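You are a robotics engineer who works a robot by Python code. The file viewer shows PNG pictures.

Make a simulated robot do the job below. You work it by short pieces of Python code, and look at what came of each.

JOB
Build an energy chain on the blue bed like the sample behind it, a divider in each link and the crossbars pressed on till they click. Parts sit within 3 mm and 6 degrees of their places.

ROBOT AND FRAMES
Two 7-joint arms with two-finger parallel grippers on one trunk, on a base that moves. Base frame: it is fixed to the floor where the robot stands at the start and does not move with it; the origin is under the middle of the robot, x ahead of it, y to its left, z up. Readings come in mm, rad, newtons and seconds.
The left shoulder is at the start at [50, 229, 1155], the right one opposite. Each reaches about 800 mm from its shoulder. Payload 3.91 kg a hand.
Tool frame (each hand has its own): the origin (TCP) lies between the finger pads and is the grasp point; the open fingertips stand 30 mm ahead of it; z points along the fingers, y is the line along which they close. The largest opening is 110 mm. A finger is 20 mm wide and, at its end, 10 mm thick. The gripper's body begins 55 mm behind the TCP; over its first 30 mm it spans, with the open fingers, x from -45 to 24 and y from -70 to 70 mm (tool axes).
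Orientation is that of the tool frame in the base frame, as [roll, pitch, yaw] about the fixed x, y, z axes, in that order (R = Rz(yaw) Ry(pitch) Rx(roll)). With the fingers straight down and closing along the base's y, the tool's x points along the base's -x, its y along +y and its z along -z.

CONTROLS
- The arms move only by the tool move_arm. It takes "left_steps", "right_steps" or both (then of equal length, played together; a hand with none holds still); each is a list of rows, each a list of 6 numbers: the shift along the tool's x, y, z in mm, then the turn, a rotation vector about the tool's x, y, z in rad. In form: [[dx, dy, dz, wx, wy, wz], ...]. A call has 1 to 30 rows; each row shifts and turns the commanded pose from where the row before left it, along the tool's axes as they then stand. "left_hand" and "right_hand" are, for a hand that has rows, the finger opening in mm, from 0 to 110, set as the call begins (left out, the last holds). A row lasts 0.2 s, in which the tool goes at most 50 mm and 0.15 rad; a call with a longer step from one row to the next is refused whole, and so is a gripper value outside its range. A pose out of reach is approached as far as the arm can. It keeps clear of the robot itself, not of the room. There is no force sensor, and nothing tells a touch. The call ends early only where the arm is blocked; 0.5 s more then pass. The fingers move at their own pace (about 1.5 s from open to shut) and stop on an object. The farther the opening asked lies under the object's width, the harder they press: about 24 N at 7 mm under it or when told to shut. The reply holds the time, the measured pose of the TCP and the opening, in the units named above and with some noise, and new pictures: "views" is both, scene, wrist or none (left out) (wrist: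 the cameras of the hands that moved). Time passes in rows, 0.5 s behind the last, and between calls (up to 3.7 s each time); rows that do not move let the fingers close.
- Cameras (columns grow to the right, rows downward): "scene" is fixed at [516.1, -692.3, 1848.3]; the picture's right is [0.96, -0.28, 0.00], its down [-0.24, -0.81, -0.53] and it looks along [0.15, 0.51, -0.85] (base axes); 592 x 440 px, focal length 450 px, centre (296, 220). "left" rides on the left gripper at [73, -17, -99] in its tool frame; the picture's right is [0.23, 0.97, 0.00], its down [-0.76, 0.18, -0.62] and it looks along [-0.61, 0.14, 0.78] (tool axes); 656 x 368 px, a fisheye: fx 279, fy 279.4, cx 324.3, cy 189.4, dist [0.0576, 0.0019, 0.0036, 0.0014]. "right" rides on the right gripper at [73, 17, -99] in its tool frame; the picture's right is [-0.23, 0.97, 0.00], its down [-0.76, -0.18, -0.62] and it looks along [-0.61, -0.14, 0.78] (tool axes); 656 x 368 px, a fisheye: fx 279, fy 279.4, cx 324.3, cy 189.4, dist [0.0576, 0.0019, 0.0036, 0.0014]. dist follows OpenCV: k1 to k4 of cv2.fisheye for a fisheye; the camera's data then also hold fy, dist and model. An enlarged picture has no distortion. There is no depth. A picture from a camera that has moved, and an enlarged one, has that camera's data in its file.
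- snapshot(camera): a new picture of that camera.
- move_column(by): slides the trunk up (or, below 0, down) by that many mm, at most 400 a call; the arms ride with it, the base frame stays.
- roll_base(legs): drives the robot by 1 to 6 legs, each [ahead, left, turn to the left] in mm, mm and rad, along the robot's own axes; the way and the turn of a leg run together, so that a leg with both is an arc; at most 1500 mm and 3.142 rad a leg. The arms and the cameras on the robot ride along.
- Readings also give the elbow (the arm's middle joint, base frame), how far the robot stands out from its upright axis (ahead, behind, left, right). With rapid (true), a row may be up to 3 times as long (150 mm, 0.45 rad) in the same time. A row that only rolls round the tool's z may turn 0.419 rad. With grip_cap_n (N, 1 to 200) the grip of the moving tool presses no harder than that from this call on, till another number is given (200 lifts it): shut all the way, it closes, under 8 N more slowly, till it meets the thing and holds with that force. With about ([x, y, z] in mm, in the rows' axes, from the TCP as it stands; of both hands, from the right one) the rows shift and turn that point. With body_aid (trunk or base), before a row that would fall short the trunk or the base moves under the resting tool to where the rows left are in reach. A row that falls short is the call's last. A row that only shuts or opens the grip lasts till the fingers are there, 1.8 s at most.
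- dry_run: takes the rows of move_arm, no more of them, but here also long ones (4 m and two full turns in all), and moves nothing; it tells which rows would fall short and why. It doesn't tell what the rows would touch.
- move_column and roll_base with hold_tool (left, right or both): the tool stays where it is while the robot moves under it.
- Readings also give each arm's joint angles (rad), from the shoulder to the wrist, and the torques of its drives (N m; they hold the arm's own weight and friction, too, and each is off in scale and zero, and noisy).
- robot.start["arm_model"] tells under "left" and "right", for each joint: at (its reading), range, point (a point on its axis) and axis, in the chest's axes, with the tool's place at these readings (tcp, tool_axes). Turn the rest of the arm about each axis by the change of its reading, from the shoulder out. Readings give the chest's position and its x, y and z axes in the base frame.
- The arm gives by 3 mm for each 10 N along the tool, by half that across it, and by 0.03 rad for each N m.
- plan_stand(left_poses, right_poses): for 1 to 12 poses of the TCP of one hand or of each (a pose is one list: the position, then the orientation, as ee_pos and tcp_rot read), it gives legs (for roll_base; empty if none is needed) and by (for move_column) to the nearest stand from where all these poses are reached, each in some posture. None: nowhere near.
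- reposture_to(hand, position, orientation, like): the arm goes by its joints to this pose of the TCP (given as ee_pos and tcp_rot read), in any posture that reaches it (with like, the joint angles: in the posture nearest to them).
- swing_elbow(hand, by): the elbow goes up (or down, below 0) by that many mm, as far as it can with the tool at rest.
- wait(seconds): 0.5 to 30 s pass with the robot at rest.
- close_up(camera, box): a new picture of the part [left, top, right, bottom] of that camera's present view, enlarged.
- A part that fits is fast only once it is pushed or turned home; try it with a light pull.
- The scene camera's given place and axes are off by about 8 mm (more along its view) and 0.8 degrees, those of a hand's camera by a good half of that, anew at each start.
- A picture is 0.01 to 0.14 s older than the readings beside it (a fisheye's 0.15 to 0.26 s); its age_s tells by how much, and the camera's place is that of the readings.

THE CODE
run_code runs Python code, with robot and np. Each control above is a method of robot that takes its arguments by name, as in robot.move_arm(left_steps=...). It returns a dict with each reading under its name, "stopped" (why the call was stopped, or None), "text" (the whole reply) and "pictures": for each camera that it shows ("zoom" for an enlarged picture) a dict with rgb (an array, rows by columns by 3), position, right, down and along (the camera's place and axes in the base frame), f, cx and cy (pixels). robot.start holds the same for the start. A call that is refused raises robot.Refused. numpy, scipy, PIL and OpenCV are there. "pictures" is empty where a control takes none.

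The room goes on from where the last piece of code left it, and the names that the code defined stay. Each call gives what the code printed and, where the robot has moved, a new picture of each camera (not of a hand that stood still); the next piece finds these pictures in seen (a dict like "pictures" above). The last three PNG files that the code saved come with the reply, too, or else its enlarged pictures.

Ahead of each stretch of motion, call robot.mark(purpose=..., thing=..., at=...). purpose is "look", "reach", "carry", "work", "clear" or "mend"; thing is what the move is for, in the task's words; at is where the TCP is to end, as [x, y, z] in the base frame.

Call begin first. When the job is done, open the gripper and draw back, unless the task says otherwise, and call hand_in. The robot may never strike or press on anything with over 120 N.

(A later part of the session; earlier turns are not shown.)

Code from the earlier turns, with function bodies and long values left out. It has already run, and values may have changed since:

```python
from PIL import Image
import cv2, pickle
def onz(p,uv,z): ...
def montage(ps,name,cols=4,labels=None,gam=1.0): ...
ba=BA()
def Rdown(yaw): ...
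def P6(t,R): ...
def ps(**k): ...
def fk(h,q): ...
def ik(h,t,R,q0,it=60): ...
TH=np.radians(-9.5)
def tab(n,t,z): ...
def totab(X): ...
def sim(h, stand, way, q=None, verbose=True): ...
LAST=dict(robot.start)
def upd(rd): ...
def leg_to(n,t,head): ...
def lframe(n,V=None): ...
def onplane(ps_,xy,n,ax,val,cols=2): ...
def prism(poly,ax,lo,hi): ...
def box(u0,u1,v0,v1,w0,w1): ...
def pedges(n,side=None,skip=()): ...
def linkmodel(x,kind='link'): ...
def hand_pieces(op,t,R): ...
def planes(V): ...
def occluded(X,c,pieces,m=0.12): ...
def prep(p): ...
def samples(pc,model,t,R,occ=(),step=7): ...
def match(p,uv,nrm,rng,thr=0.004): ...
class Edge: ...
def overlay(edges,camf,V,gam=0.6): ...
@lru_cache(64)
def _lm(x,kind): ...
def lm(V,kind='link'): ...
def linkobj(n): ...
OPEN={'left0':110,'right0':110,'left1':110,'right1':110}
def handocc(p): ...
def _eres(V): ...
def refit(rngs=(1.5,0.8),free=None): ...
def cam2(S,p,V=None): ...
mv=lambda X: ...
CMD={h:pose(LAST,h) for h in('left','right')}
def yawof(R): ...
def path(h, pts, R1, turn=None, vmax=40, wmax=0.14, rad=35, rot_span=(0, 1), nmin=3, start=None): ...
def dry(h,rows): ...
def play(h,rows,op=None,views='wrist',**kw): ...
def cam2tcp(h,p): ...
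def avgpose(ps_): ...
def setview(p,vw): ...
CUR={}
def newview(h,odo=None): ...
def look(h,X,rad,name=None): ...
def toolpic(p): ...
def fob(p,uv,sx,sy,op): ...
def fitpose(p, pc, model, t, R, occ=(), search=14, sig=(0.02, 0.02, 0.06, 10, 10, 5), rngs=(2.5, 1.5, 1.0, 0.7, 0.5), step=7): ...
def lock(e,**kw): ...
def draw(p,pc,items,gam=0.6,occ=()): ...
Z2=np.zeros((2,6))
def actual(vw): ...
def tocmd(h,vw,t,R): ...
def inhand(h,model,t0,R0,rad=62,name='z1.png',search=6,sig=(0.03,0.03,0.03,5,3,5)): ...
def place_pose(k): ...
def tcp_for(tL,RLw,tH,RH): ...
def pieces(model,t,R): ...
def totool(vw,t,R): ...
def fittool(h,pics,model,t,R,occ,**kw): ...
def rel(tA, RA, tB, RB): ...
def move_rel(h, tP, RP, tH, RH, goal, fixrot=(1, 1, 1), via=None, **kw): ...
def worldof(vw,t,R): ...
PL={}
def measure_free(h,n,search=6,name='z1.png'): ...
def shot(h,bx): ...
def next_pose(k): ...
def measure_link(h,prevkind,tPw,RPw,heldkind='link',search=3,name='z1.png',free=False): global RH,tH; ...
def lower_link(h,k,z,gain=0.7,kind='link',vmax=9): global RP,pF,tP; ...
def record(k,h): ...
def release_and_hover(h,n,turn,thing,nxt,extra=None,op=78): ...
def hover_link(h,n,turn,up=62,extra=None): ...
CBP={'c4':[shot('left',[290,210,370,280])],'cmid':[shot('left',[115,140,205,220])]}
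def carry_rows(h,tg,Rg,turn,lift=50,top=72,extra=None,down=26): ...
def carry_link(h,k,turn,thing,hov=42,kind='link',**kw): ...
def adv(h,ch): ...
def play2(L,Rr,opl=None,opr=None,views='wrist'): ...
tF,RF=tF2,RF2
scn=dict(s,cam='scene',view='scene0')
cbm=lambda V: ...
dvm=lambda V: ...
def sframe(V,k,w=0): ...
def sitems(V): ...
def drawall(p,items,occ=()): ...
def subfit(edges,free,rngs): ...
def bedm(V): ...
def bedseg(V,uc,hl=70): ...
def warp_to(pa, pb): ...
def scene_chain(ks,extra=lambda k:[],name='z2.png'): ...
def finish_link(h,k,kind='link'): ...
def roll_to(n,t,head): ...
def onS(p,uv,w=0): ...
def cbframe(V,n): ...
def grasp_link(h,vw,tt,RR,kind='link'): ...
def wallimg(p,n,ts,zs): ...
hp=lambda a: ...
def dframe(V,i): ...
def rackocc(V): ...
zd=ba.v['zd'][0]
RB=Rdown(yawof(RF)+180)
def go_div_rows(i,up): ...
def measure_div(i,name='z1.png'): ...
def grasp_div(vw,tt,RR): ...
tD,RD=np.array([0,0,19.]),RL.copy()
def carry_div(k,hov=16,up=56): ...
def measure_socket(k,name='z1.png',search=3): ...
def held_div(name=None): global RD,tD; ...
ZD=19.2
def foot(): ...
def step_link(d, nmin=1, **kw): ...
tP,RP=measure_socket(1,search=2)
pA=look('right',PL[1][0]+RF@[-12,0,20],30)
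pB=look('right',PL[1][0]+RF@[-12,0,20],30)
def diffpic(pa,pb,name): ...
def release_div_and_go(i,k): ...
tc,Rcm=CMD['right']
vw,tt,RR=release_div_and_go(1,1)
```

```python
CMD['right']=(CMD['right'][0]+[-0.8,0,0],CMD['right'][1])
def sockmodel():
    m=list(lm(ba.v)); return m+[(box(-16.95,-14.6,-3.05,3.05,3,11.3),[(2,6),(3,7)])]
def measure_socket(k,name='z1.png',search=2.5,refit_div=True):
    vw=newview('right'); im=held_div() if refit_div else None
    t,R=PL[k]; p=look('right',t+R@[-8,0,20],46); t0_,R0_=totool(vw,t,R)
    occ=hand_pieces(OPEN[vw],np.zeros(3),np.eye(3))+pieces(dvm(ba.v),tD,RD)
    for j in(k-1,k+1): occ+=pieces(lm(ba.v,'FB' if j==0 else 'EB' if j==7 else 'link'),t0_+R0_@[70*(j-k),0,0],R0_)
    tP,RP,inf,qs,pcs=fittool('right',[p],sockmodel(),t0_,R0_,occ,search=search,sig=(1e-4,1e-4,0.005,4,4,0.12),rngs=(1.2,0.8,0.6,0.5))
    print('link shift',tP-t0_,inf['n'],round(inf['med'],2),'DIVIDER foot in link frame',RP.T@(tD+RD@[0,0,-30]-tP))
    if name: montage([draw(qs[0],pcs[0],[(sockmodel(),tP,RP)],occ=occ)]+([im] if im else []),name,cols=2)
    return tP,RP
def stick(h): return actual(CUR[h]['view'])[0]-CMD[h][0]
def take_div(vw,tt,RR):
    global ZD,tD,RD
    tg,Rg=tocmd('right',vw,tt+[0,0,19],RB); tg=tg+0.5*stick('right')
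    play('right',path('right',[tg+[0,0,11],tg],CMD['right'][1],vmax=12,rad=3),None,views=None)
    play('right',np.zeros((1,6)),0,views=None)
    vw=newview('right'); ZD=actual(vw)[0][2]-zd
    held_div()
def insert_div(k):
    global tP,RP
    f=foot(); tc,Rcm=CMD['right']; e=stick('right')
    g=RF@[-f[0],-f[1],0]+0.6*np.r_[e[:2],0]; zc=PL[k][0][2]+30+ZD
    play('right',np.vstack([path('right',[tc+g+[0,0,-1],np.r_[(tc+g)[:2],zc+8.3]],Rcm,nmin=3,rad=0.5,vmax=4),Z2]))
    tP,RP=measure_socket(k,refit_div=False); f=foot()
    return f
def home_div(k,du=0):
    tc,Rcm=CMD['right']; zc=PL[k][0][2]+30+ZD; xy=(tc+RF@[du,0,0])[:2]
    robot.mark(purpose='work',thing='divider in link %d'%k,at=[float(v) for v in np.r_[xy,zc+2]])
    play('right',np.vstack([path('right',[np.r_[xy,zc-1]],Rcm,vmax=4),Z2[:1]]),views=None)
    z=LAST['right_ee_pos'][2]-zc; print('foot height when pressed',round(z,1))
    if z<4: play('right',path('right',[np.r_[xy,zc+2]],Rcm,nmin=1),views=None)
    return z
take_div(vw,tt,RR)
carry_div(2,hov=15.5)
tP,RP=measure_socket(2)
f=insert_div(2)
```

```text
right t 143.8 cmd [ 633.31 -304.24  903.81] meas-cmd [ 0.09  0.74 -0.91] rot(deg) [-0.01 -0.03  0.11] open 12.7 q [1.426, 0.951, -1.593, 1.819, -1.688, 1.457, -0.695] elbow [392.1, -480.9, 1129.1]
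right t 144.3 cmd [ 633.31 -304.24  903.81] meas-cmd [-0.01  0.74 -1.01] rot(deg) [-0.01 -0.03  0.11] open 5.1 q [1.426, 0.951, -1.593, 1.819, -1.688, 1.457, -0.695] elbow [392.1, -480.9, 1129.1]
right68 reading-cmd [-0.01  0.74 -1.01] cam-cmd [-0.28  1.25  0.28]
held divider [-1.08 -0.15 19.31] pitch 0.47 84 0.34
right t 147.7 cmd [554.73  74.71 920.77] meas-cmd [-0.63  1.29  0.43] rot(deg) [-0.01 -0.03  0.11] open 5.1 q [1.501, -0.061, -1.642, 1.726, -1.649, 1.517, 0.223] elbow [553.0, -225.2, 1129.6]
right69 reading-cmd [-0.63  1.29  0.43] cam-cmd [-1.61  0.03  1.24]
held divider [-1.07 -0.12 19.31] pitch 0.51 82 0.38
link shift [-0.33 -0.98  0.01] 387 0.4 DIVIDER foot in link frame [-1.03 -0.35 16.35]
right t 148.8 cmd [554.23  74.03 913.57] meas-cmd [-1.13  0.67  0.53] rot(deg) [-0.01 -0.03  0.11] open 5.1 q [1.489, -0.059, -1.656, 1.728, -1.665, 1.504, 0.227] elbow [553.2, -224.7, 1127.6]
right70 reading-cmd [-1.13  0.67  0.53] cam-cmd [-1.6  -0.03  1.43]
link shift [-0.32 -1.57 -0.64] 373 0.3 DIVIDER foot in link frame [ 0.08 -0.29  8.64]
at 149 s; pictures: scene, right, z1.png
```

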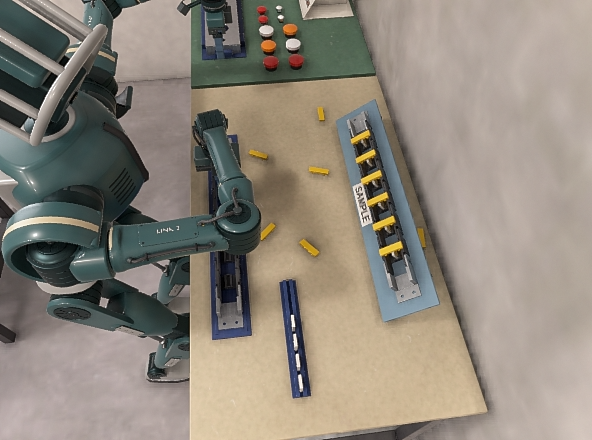

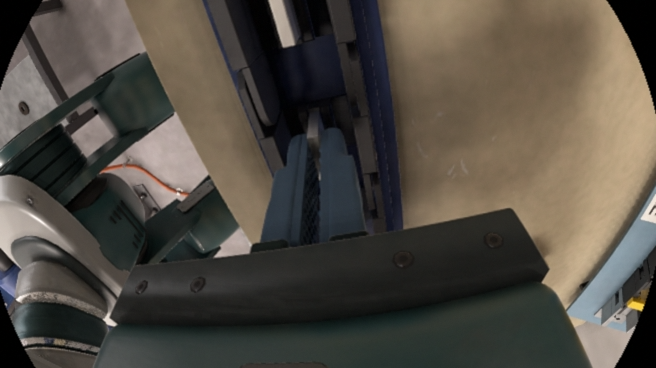

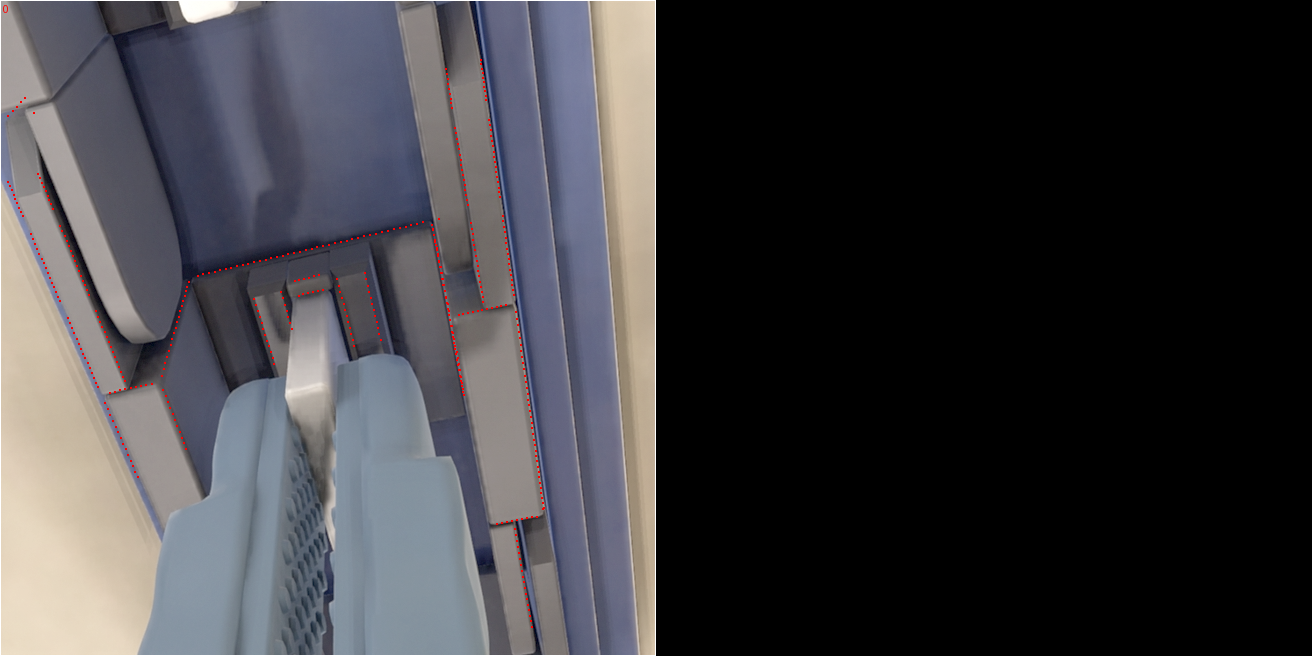

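```python
def next_div(k):
    # divider k-1 is home: let go, fetch the next, start it into link k
    global tP,RP
    vw,tt,RR=release_div_and_go(k-1,k-1)
    take_div(vw,tt,RR)
    if not 4<LAST['right_opening']<6.5: print('no divider held'); return None
    carry_div(k,hov=15.5)
    tP,RP=measure_socket(k)
    return insert_div(k)
z=home_div(2)
if z<4: f=next_div(3)
```

```text
right t 149.7 cmd [554.23  74.03 904.27] meas-cmd [-1.03 -0.23  2.93] rot(deg) [-0.02 -0.15  0.11] open 5.1 q [1.478, -0.061, -1.67, 1.724, -1.677, 1.496, 0.225] elbow [551.1, -225.7, 1121.4]
foot height when pressed 1.9
right t 150.2 cmd [554.23  74.03 907.27] meas-cmd [-1.03 -0.03 -0.37] rot(deg) [-0.01 -0.03  0.22] open 5.1 q [1.478, -0.059, -1.669, 1.723, -1.676, 1.496, 0.222] elbow [551.1, -225.7, 1121.4]
right t 150.8 cmd [554.23  74.03 907.27] meas-cmd [-1.03 -0.13 -0.37] rot(deg) [-0.01 -0.03  0.11] open 13.0 q [1.478, -0.059, -1.669, 1.723, -1.676, 1.496, 0.222] elbow [551.1, -225.7, 1121.4]
right t 154.3 cmd [ 625.74 -347.85  924.13] meas-cmd [ 0.36 -0.25  0.37] rot(deg) [-0.01 -0.03  0.22] open 13.0 q [1.48, 1.056, -1.59, 1.806, -1.637, 1.489, -0.817] elbow [366.1, -495.6, 1143.7]
right71 reading-cmd [ 0.36 -0.25  0.37] cam-cmd [ 0.56 -0.61  1.12]
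divider 2 shift [-0.41 -0.2  -1.3 ] in tool [ 0.11 -0.93 42.04] 102 0.09
right t 155.3 cmd [ 625.1  -347.83  901.46] meas-cmd [-2.4   0.73  0.54] rot(deg) [-0.01 -0.03  0.11] open 13.0 q [1.435, 1.052, -1.606, 1.799, -1.672, 1.44, -0.813] elbow [365.5, -497.5, 1134.4]
right t 156.1 cmd [ 625.1  -347.83  901.46] meas-cmd [-0.6   0.73  1.44] rot(deg) [-0.02 -0.15  0.11] open 5.1 q [1.436, 1.051, -1.606, 1.799, -1.674, 1.438, -0.812] elbow [365.5, -497.5, 1134.4]
right72 reading-cmd [-0.6   0.73  1.44] cam-cmd [ 0.75  0.45 -0.45]
held divider [-0.03  0.31 17.82] pitch 0.24 108 0.4
right t 159.2 cmd [542.86   4.55 919.29] meas-cmd [-2.46 -0.55 -1.99] rot(deg) [-0.01 -0.03  0.11] open 5.1 q [1.487, 0.169, -1.648, 1.963, -1.681, 1.52, 0.23] elbow [541.8, -295.0, 1124.4]
right73 reading-cmd [-2.46 -0.55 -1.99] cam-cmd [-1.85 -0.48 -1.36]
held divider [-0.06  0.04 17.82] pitch 0.38 88 0.32
link shift [-0.39 -0.03 -0.01] 464 0.26 DIVIDER foot in link frame [ 0.32 -1.94 13.81]
right t 160.3 cmd [543.53   4.23 912.09] meas-cmd [ 0.27 -0.23  3.11] rot(deg) [-0.04  0.1   0.05] open 5.1 q [1.484, 0.168, -1.651, 1.955, -1.686, 1.52, 0.225] elbow [538.9, -299.6, 1125.5]
right74 reading-cmd [ 0.27 -0.23  3.11] cam-cmd [-1.13 -0.9   3.8 ]
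link shift [ 0.04  0.67 -0.54] 396 0.4 DIVIDER foot in link frame [ 0.79 -0.26 11.22]
at 160 s; pictures: scene, right, z1.png
```

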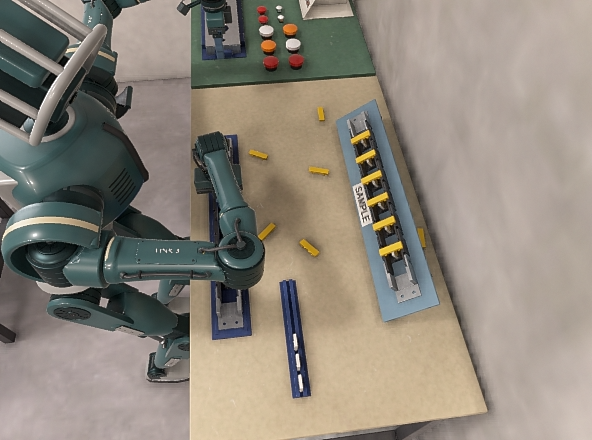

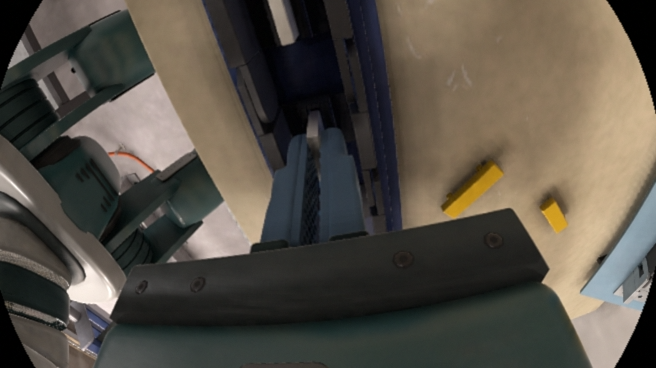

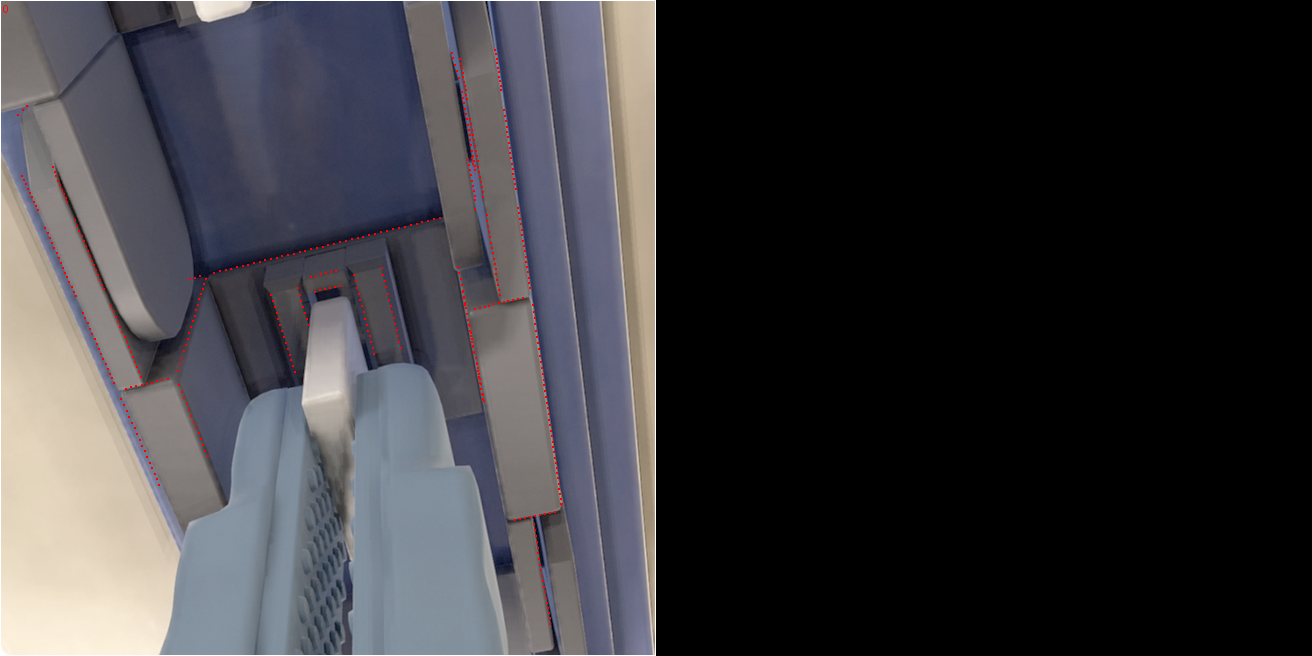

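```python
def slide_div(k):
    global tP,RP
    f=foot(); tc,Rcm=CMD['right']; zc=PL[k][0][2]+30+ZD; du=-np.sign(f[0])*(abs(f[0])+1.1)
    g=RF@[du,-0.5*f[1],0]
    play('right',np.vstack([path('right',[np.r_[(tc+g)[:2],zc+9]],Rcm,nmin=3),Z2]))
    tP,RP=measure_socket(k,refit_div=False); return foot(),du
def seat_div(k):
    f=foot(); du=0
    if f[2]>10.1:
        if abs(f[0])<0.35: print('landed though centred'); return False
        f,du=slide_div(k)
        if f[2]>10.1: print('still up'); return False
    return home_div(k,-np.sign(du)*0.8)<4
ok=seat_div(3); print(ok)
if ok: f=next_div(4)
```

```text
right t 161.5 cmd [543.97   6.07 912.79] meas-cmd [-1.07  0.23 -1.49] rot(deg) [0.02 0.09 0.05] open 5.1 q [1.478, 0.166, -1.656, 1.95, -1.693, 1.513, 0.223] elbow [540.4, -293.4, 1123.1]
right75 reading-cmd [-1.07  0.23 -1.49] cam-cmd [-1.62 -1.05 -2.18]
link shift [ 1.66 -0.82 -1.22] 306 0.17 DIVIDER foot in link frame [0.46 0.38 5.94]
right t 162.4 cmd [543.84   5.28 902.79] meas-cmd [-0.14  0.82  3.71] rot(deg) [0.02 0.09 0.05] open 5.1 q [1.468, 0.164, -1.667, 1.946, -1.707, 1.504, 0.222] elbow [540.1, -291.1, 1119.5]
foot height when pressed 2.7
right t 162.8 cmd [543.84   5.28 905.79] meas-cmd [-0.24  0.72  0.71] rot(deg) [-0.06 -0.02 -0.01] open 5.1 q [1.468, 0.166, -1.667, 1.95, -1.707, 1.504, 0.223] elbow [540.1, -291.1, 1119.5]
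True
right t 163.4 cmd [543.84   5.28 905.79] meas-cmd [-0.44  0.62 -0.99] rot(deg) [-0.06 -0.02 -0.01] open 12.8 q [1.466, 0.166, -1.669, 1.95, -1.709, 1.503, 0.223] elbow [540.1, -291.1, 1119.5]
right t 166.7 cmd [ 618.46 -391.18  924.13] meas-cmd [-0.26 -0.42 -0.03] rot(deg) [-0.06 -0.02 -0.01] open 12.8 q [1.518, 1.14, -1.632, 1.761, -1.613, 1.468, -0.944] elbow [340.6, -507.0, 1146.9]
right76 reading-cmd [-0.26 -0.42 -0.03] cam-cmd [-0.36 -2.41 -0.24]
divider 3 shift [-1.33 -0.76 -1.65] in tool [ 0.47 -1.12 41.51] 102 0.13
right t 167.8 cmd [ 617.28 -391.23  901.55] meas-cmd [-0.18  0.23 -0.45] rot(deg) [-0.06 -0.02 -0.01] open 12.8 q [1.473, 1.134, -1.648, 1.754, -1.642, 1.417, -0.942] elbow [342.7, -506.9, 1137.6]
right t 168.3 cmd [ 617.28 -391.23  901.55] meas-cmd [-0.08  0.13 -0.45] rot(deg) [-0.06 -0.02 -0.01] open 5.1 q [1.473, 1.134, -1.646, 1.754, -1.642, 1.415, -0.942] elbow [342.7, -506.9, 1137.6]
right77 reading-cmd [-0.08  0.13 -0.45] cam-cmd [-0.16 -0.33 -0.59]
held divider [ 1.11  0.01 16.9 ] pitch 0.22 91 0.32
right t 171.4 cmd [531.45 -65.87 918.36] meas-cmd [-0.75 -1.73  0.04] rot(deg) [-0.06 -0.02 -0.01] open 5.1 q [1.485, 0.415, -1.658, 2.147, -1.703, 1.511, 0.169] elbow [510.0, -365.7, 1126.7]
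right78 reading-cmd [-0.75 -1.73  0.04] cam-cmd [-1.86 -0.86  0.66]
held divider [ 1.1   0.04 16.9 ] pitch 0.34 92 0.48
link shift [-0.12 -0.27  0.05] 417 0.34 DIVIDER foot in link frame [ 1.18 -0.73 15.9 ]
right t 172.5 cmd [531.58 -65.61 911.16] meas-cmd [-0.38  0.61 -0.36] rot(deg) [-0.06 -0.02 -0.01] open 5.1 q [1.473, 0.41, -1.67, 2.14, -1.721, 1.503, 0.169] elbow [511.4, -364.8, 1126.1]
right79 reading-cmd [-0.38  0.61 -0.36] cam-cmd [-1.19 -0.54  0.25]
link shift [ 0.5  -0.33  0.25] 375 0.46 DIVIDER foot in link frame [ 0.12 -0.27  8.5 ]
at 173 s; pictures: scene, right, z1.png
```

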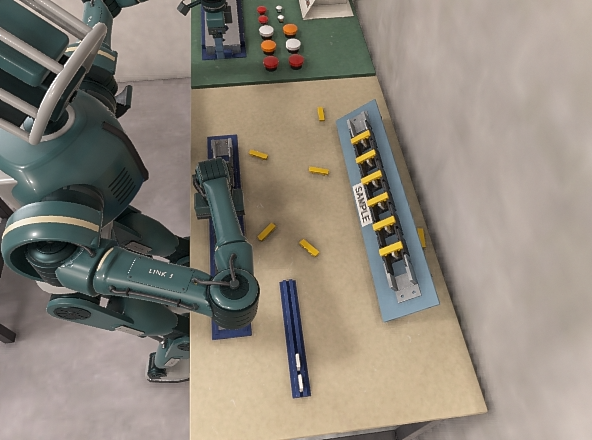

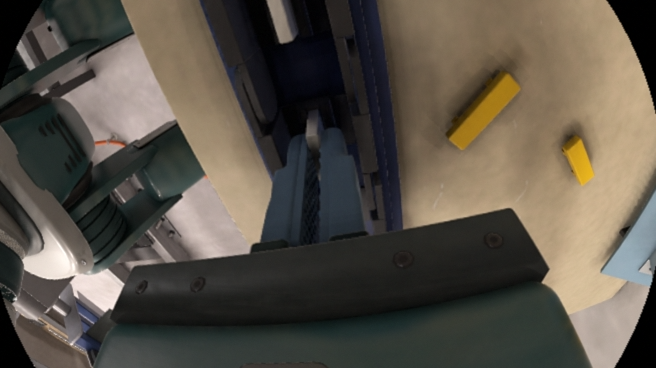

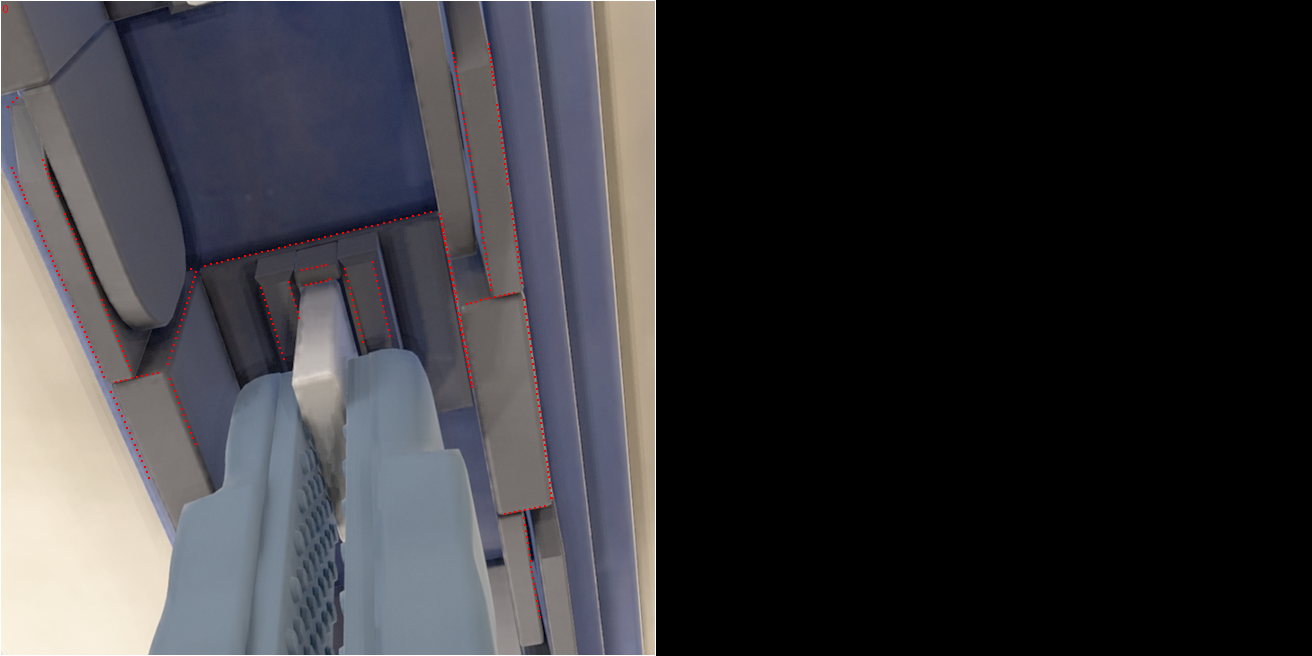

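```python
def measure_div(i,name=None):
    vw=newview('right'); t,R=dframe(ba.v,i); p=look('right',t-[0,0,8],30)
    occ=handocc(p)(ba.v)+rackocc(ba.v)+[Vx for j in(i+1,) if j<6 for Vx in pieces(dvm(ba.v),*dframe(ba.v,j))]
    tt,RR,inf=fitpose(p,ba.cam(p),dvm(ba.v),t,R,occ,search=3,sig=(1e-4,1e-4,0.001,3,3,0.01))
    print('divider',i,'shift',tt-t,'in tool',totool(vw,tt,RR)[0],inf['n'],round(inf['med'],2))
    return vw,tt,RR
CBP['c5'].append(shot('right',[435,60,535,160])); CBP['c7'].append(shot('right',[540,122,620,202]))
ok=seat_div(4); print(ok)
if ok: f=next_div(5)
```

```text
right t 173.4 cmd [531.58 -65.61 901.86] meas-cmd [-0.08  1.21  4.44] rot(deg) [-0.08 -0.14  0.11] open 5.1 q [1.461, 0.408, -1.681, 2.131, -1.738, 1.496, 0.164] elbow [512.1, -361.2, 1121.5]
foot height when pressed 3.4
right t 173.9 cmd [531.58 -65.61 904.86] meas-cmd [-0.08  1.21  1.44] rot(deg) [-0.06 -0.02  0.11] open 5.1 q [1.463, 0.408, -1.679, 2.133, -1.737, 1.496, 0.166] elbow [512.1, -361.2, 1121.5]
True
right t 174.5 cmd [531.58 -65.61 904.86] meas-cmd [-0.18  1.21  1.34] rot(deg) [-0.06 -0.02  0.11] open 13.2 q [1.463, 0.408, -1.679, 2.133, -1.737, 1.496, 0.168] elbow [512.1, -361.2, 1121.5]
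right t 177.6 cmd [ 611.17 -434.57  924.13] meas-cmd [ 1.93 -1.43  2.37] rot(deg) [-0.06 -0.02  0.11] open 13.2 q [1.477, 1.203, -1.583, 1.689, -1.616, 1.475, -1.08] elbow [324.1, -508.0, 1145.3]
right80 reading-cmd [ 1.93 -1.43  2.37] cam-cmd [ 2.01 -1.91  1.63]
divider 4 shift [ 0.19 -0.16 -0.  ] in tool [ 1.2  -2.01 42.  ] 116 0.16
right t 178.6 cmd [ 610.37 -433.89  902.13] meas-cmd [-0.17 -0.31  0.87] rot(deg) [-0.06 -0.02 -0.01] open 13.2 q [1.431, 1.203, -1.599, 1.693, -1.641, 1.421, -1.072] elbow [319.6, -511.6, 1140.1]
right t 179.4 cmd [ 610.37 -433.89  902.13] meas-cmd [ 0.33 -0.31  0.87] rot(deg) [-0.08 -0.14 -0.01] open 5.0 q [1.431, 1.203, -1.599, 1.693, -1.642, 1.421, -1.072] elbow [319.6, -511.6, 1140.1]
right81 reading-cmd [ 0.33 -0.31  0.87] cam-cmd [-0.91 -0.42  0.09]
held divider [-0.02  0.34 18.48] pitch 0.19 82 0.58
right t 182.3 cmd [ 519.96 -133.78  919.95] meas-cmd [0.94 1.58 0.45] rot(deg) [-0.06 -0.02 -0.01] open 5.0 q [1.513, 0.665, -1.686, 2.276, -1.702, 1.485, 0.051] elbow [465.3, -430.6, 1138.5]
right82 reading-cmd [0.94 1.58 0.45] cam-cmd [0.3  0.74 1.83]
held divider [-0.02  0.08 18.48] pitch 0.26 91 0.34
link shift [ 1.62 -0.2   0.47] 412 0.36 DIVIDER foot in link frame [ 0.24  0.67 17.11]
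right t 183.4 cmd [ 519.7  -132.73  912.75] meas-cmd [-0.7   0.43  2.55] rot(deg) [ 0.09 -0.17  0.05] open 5.0 q [1.503, 0.661, -1.693, 2.274, -1.721, 1.48, 0.056] elbow [465.2, -425.7, 1136.4]
right83 reading-cmd [-0.7   0.43  2.55] cam-cmd [ 0.17 -0.02  3.78]
link shift [ 0.41 -0.59  0.38] 371 0.35 DIVIDER foot in link frame [-0.98  0.13 11.85]
at 183 s; pictures: scene, right, z1.png
```

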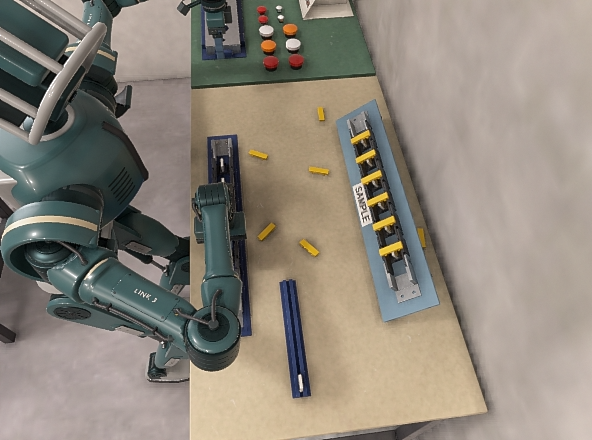

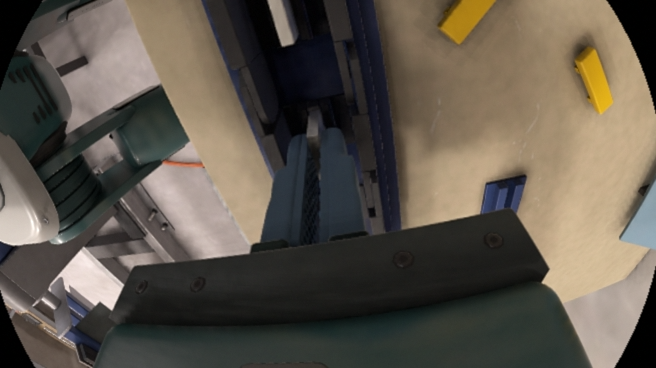

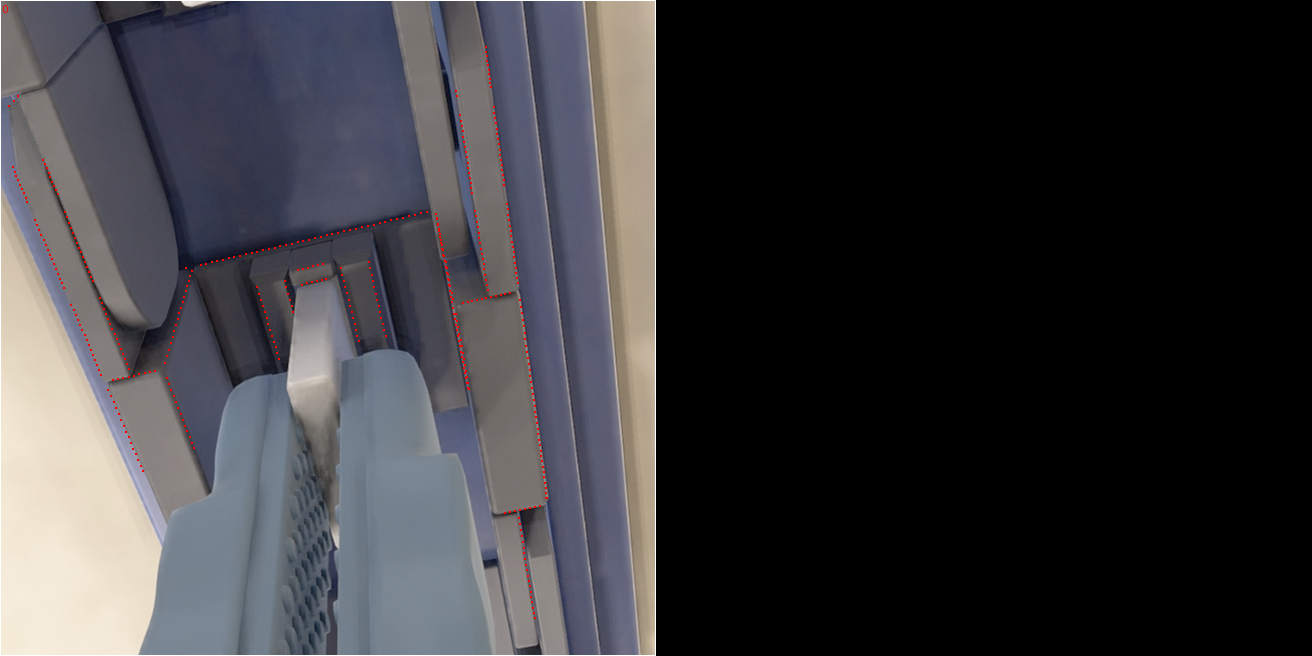

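```python
ok=seat_div(5); print(ok)
if ok: f=next_div(6)
```

```text
right t 184.5 cmd [ 519.29 -134.77  913.45] meas-cmd [-2.09 -0.73  0.15] rot(deg) [0.02 0.09 0.11] open 5.0 q [1.499, 0.67, -1.698, 2.276, -1.724, 1.478, 0.049] elbow [463.7, -429.0, 1134.3]
right84 reading-cmd [-2.09 -0.73  0.15] cam-cmd [-1.87 -0.97  0.5 ]
link shift [-1.51 -2.3  -1.23] 363 0.41 DIVIDER foot in link frame [0.59 0.02 8.09]
right t 185.4 cmd [ 519.43 -133.98  903.45] meas-cmd [-0.33  0.38  4.45] rot(deg) [0.01 0.03 0.11] open 5.0 q [1.485, 0.665, -1.709, 2.269, -1.747, 1.47, 0.049] elbow [463.8, -426.2, 1133.5]
foot height when pressed 3.5
right t 186.0 cmd [ 519.43 -133.98  906.45] meas-cmd [-0.53 -2.32 -0.05] rot(deg) [0.02 0.09 0.11] open 5.0 q [1.485, 0.668, -1.707, 2.272, -1.744, 1.47, 0.047] elbow [462.4, -428.1, 1127.5]
True
right t 186.5 cmd [ 519.43 -133.98  906.45] meas-cmd [-0.53 -2.32  0.05] rot(deg) [0.01 0.03 0.11] open 13.0 q [1.485, 0.668, -1.707, 2.272, -1.745, 1.47, 0.047] elbow [462.4, -428.1, 1127.5]
right t 189.7 cmd [ 603.82 -478.02  924.13] meas-cmd [-0.52 -0.48 -0.03] rot(deg) [0.02 0.09 0.16] open 13.0 q [1.496, 1.258, -1.607, 1.616, -1.599, 1.464, -1.211] elbow [308.1, -513.8, 1146.8]
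right85 reading-cmd [-0.52 -0.48 -0.03] cam-cmd [-0.71 -1.05  0.09]
divider 5 shift [-0.32  0.15 -0.  ] in tool [ 0.9   0.18 40.03] 104 0.23
right t 190.8 cmd [ 603.81 -477.49  903.12] meas-cmd [-0.81  0.19 -1.32] rot(deg) [0.01 0.03 0.16] open 13.0 q [1.454, 1.251, -1.621, 1.607, -1.613, 1.41, -1.208] elbow [309.2, -516.6, 1143.5]
right t 191.3 cmd [ 603.81 -477.49  903.12] meas-cmd [-0.41 -0.01 -1.12] rot(deg) [0.01 0.03 0.11] open 4.6 q [1.454, 1.25, -1.621, 1.606, -1.613, 1.412, -1.208] elbow [309.2, -516.6, 1143.5]
right86 reading-cmd [-0.41 -0.01 -1.12] cam-cmd [-0.41 -0.97  0.02]
held divider [ 0.19  0.07 18.44] pitch 0.08 91 0.28
right t 194.2 cmd [ 508.21 -202.6   919.9 ] meas-cmd [ 1.19 -0.8   0.9 ] rot(deg) [0.01 0.03 0.11] open 4.6 q [1.518, 0.942, -1.684, 2.354, -1.702, 1.482, -0.15] elbow [398.2, -481.9, 1138.9]
right87 reading-cmd [ 1.19 -0.8   0.9 ] cam-cmd [ 1.06 -1.41  1.37]
held divider [ 0.24  0.14 18.44] pitch 0.07 93 0.29
link shift [-0.92 -1.08 -1.39] 363 0.27 DIVIDER foot in link frame [-0.15  2.45 15.24]
right t 195.3 cmd [ 506.44 -202.99  912.7 ] meas-cmd [ 1.26 -0.21  1.2 ] rot(deg) [0.01 0.03 0.11] open 4.6 q [1.501, 0.942, -1.696, 2.358, -1.728, 1.471, -0.143] elbow [398.3, -483.1, 1137.3]
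right88 reading-cmd [ 1.26 -0.21  1.2 ] cam-cmd [ 0.82 -0.9   0.48]
link shift [-1.55 -0.16 -0.32] 384 0.33 DIVIDER foot in link frame [-0.58 -0.3   8.81]
at 195 s; pictures: scene, right, z1.png
```

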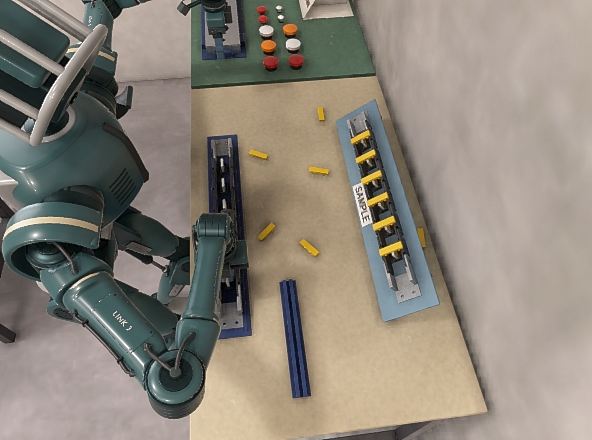

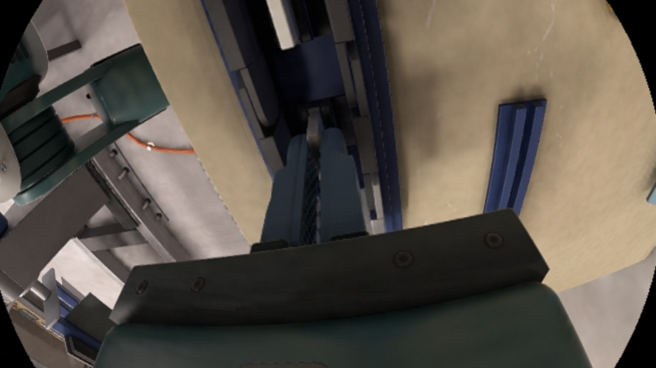

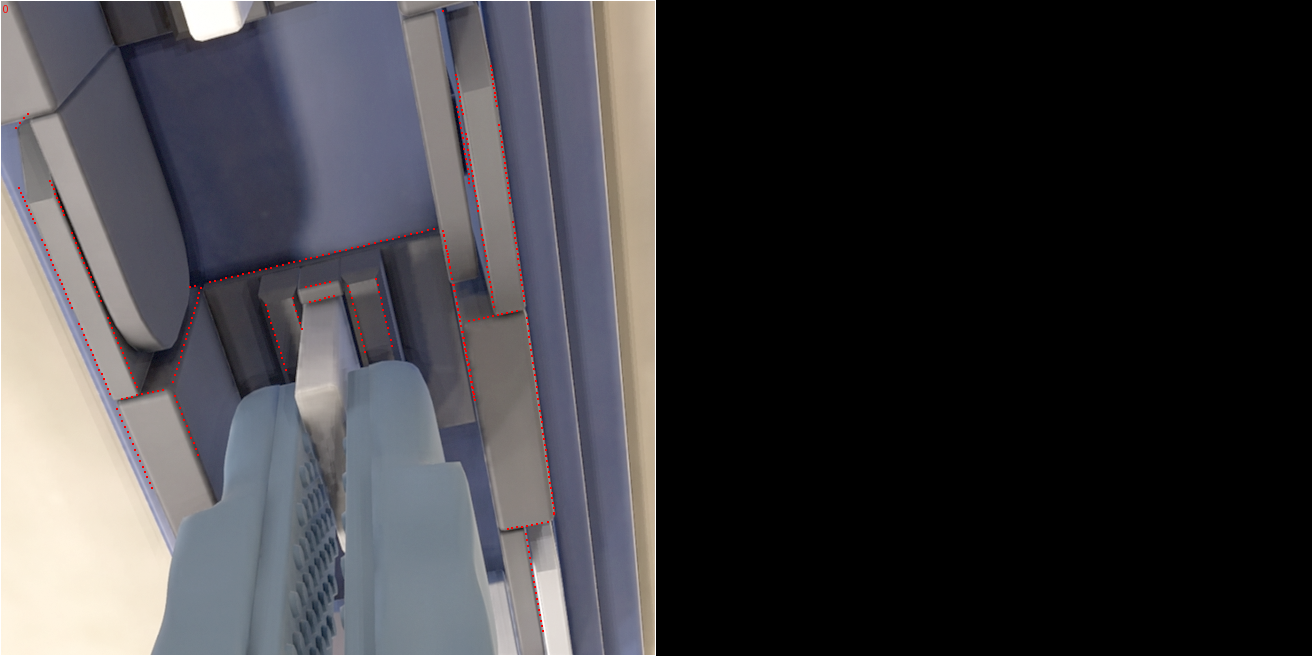

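```python
ok=seat_div(6); print(ok)
sc=ba.cam(scn); zt=ba.v['zt'][0]
CB={'c4':((250,151.5),(266,157)),'c5':((260,238),(273,225)),'c7':((302,240),(316,253)),'cmid':((310,168.5),(329,171.5)),'ctop':((321.5,120),(320,107))}
CE=[]
for n,(a,b) in CB.items():
    A,B=onz(sc,a,zt+10.5),onz(sc,b,zt+10.5); ba.add(n,np.r_[((A+B)/2)[:2],np.arctan2(B[1]-A[1],B[0]-A[0])-np.pi/2])
    CBP.setdefault(n,[]).append(look('scene',(A+B)/2,50))
    if n=='c4': CBP[n]=CBP[n][:1]+CBP[n][-1:]
    tt,RR,inf=fitpose(CBP[n][-1],ba.cam(CBP[n][-1]),cbm(ba.v),*cbframe(ba.v,n),search=5,sig=(1e-4,1e-4,0.2,5,5,0.01),step=4,rngs=(3,2.5,1.5,1,0.7))
    ba.v[n]=np.r_[tt[:2],np.radians(yawof(RR))]
    for p in CBP[n]: CE.append(Edge(p,lambda V,n=n:(cbm(V),)+cbframe(V,n),handocc(p),0.5,n))
vs=list({'V'+e.p['view'] for e in CE if e.p['cam']!='scene'})
subfit(CE,list(CB)+vs,(2,1.5)); subfit(CE,list(CB)+vs+['CP'],(1,0.7))
for n in CB: print(n,ba.v[n][:2],totab(ba.v[n]),'u dir (table)',np.degrees(ba.v[n][2]-TH).round(1))
print(ba.v['CP'])
ov=overlay(CE,ba.cam,ba.v)
montage([dict(q,rgb=cv2.resize(cv2.copyMakeBorder(q['rgb'],0,656-q['rgb'].shape[0],0,656-q['rgb'].shape[1],0),(330,330),interpolation=cv2.INTER_AREA)) for q in ov],'z1.png',cols=4)
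montage([ov[0],overlay([e for e in CE if e.tag=='cmid'],ba.cam,ba.v)[0]],'z2.png',cols=2)
```

```text
right t 196.2 cmd [ 506.44 -202.99  903.4 ] meas-cmd [-0.24  0.49  4.3 ] rot(deg) [ 0.15 -0.12 -0.01] open 4.6 q [1.487, 0.941, -1.703, 2.354, -1.749, 1.463, -0.143] elbow [399.1, -481.9, 1131.2]
foot height when pressed 3.3
right t 196.7 cmd [ 506.44 -202.99  906.4 ] meas-cmd [-0.14  0.49  1.3 ] rot(deg) [-0.04  0.1  -0.01] open 4.6 q [1.487, 0.941, -1.702, 2.354, -1.745, 1.464, -0.143] elbow [399.1, -481.9, 1131.2]
True
cost 219.12592809260192 n 1727 rms 0.5329324458745942
cost 127.6519518459582 n 1728 rms 0.356454064178924
c4 [674.6 168.8] [196.49 277.82] u dir (table) -119.2
c5 [631.3  -90.61] [196.6   14.82] u dir (table) -45.7
c7 [ 722.46 -166.19] [298.99 -44.67] u dir (table) -141.4
cmid [824.16  64.12] [361.27 199.26] u dir (table) -109.0
ctop [901.39 276.14] [402.45 421.13] u dir (table) -2.6
[ 7.8  27.82  6.18 16.48  2.51  7.98  4.34]
at 197 s; pictures: scene, right, z1.png, z2.png
```

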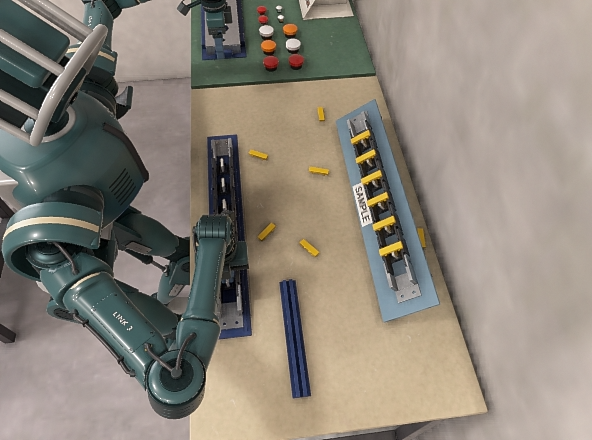

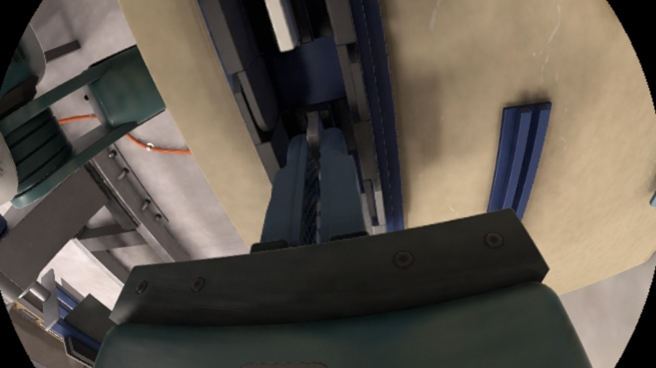

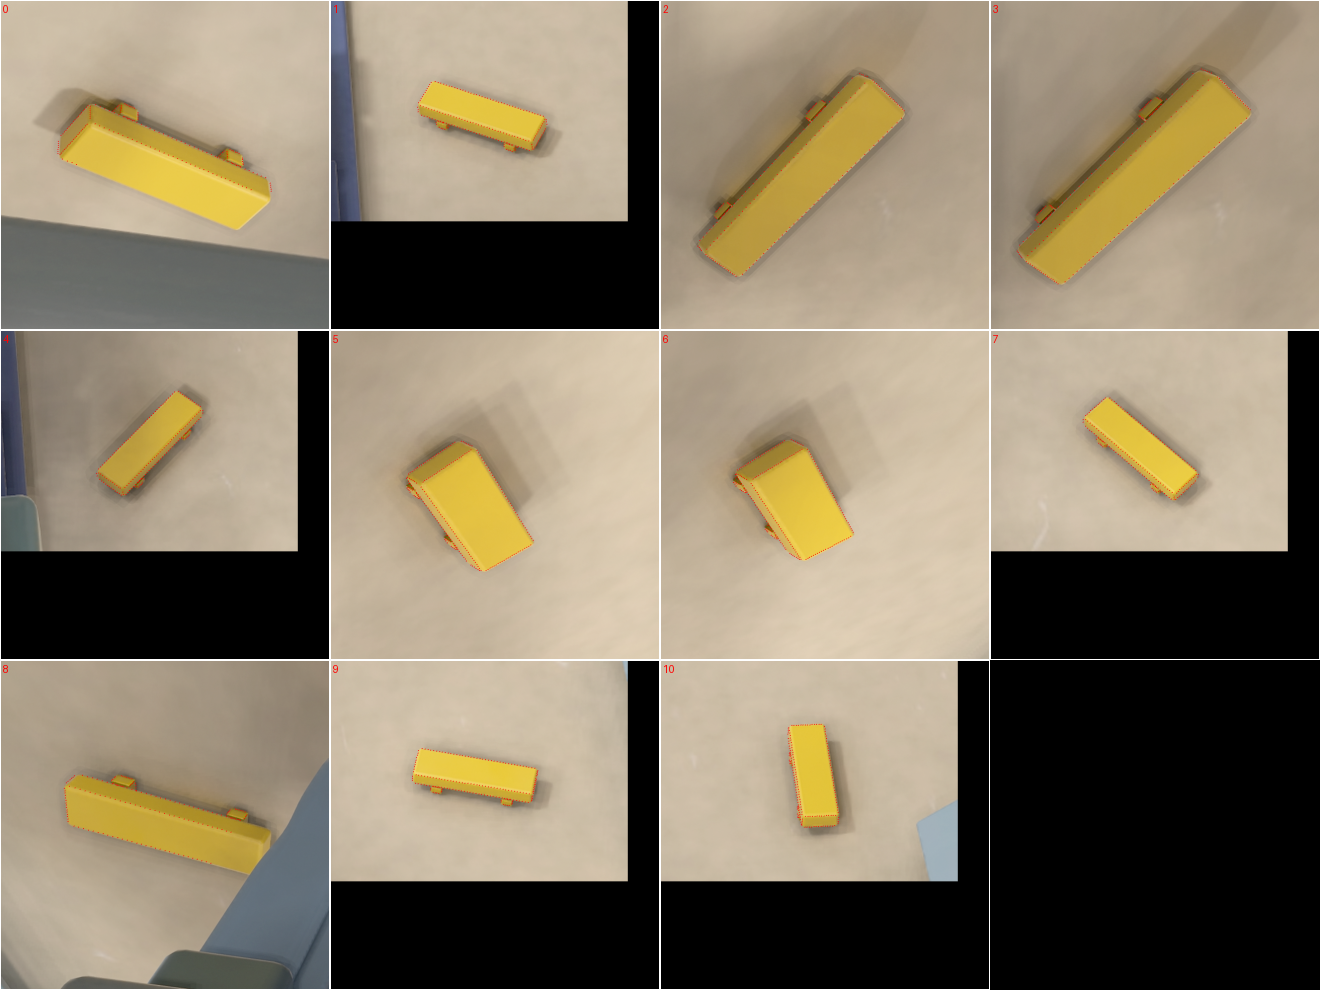

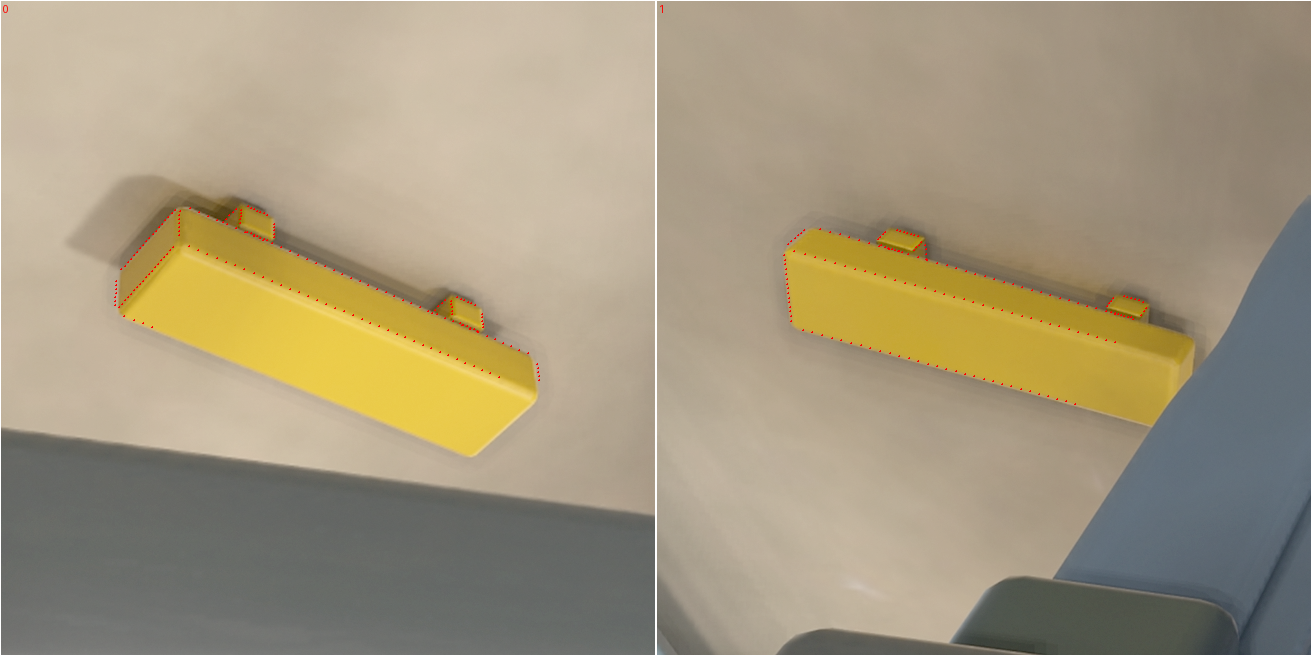

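```python
def bar_hover(n,hgt=22):
    t,R=cbframe(ba.v,n); return t+[0,0,6+hgt+30],Rdown(yawof(R)+180)
def measure_bar(h,n,name='z1.png',search=4):
    vw=newview(h); t,R=cbframe(ba.v,n); p=look(h,t,42); occ=handocc(p)(ba.v)
    tt,RR,inf=fitpose(p,ba.cam(p),cbm(ba.v),t,R,occ,search=search,sig=(1e-4,1e-4,0.05,4,4,1.0))
    print(n,'shift',tt-t,'yaw',np.degrees(inf['x'][2]).round(2),'in tool',totool(vw,tt,RR)[0],inf['n'],round(inf['med'],2),inf['sd'][3:])
    if name: montage([draw(p,ba.cam(p),[(cbm(ba.v),tt,RR)],occ=occ)],name,cols=1)
    return vw,tt,RR
robot.mark(purpose='clear',thing='divider in link 6',at=[float(v) for v in CMD['right'][0]+[0,0,40]])
play('right',np.zeros((1,6)),13,views=None)
c=CMD['right'][0]
play('right',path('right',[c+[0,0,30]],CMD['right'][1],nmin=2),None,views=None)
tg,Rg=bar_hover('c5'); c=CMD['right'][0]
rows=path('right',[c+[0,0,16],tg+[0,0,30],tg],Rg,rot_span=(0,0.9),rad=25); print(dry('right',rows))
robot.mark(purpose='reach',thing='crossbar for link 5',at=[float(v) for v in tg-[0,0,27]])
play('right',np.vstack([rows,Z2]),70)
vw,tt,RR=measure_bar('right','c5')
```

```text
right t 197.3 cmd [ 506.44 -202.99  906.4 ] meas-cmd [-0.14  0.49  1.4 ] rot(deg) [-0.04  0.1  -0.01] open 13.0 q [1.487, 0.941, -1.703, 2.354, -1.747, 1.464, -0.141] elbow [399.1, -481.9, 1131.2]
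right t 198.1 cmd [ 506.44 -202.99  936.4 ] meas-cmd [-0.74  0.59  0.6 ] rot(deg) [-0.06 -0.02  0.11] open 13.0 q [1.545, 0.948, -1.644, 2.375, -1.649, 1.515, -0.14] elbow [400.0, -479.4, 1147.6]
every row is in reach
right t 200.1 cmd [631.3  -90.61 912.48] meas-cmd [-0.1  -0.19 -1.98] rot(deg) [-0.13  0.09 -0.17] open 70.3 q [1.494, 0.414, -1.655, 1.792, -1.665, 1.477, -0.955] elbow [510.6, -362.0, 1131.3]
right89 reading-cmd [-0.1  -0.19 -1.98] cam-cmd [ 0.58 -1.22 -0.4 ]
c5 shift [-0.71  0.04 -0.73] yaw 0.14 in tool [ 1.17 -0.28 57.54] 186 0.17 [0.12 0.06 0.26]
at 200 s; pictures: scene, right, z1.png
```

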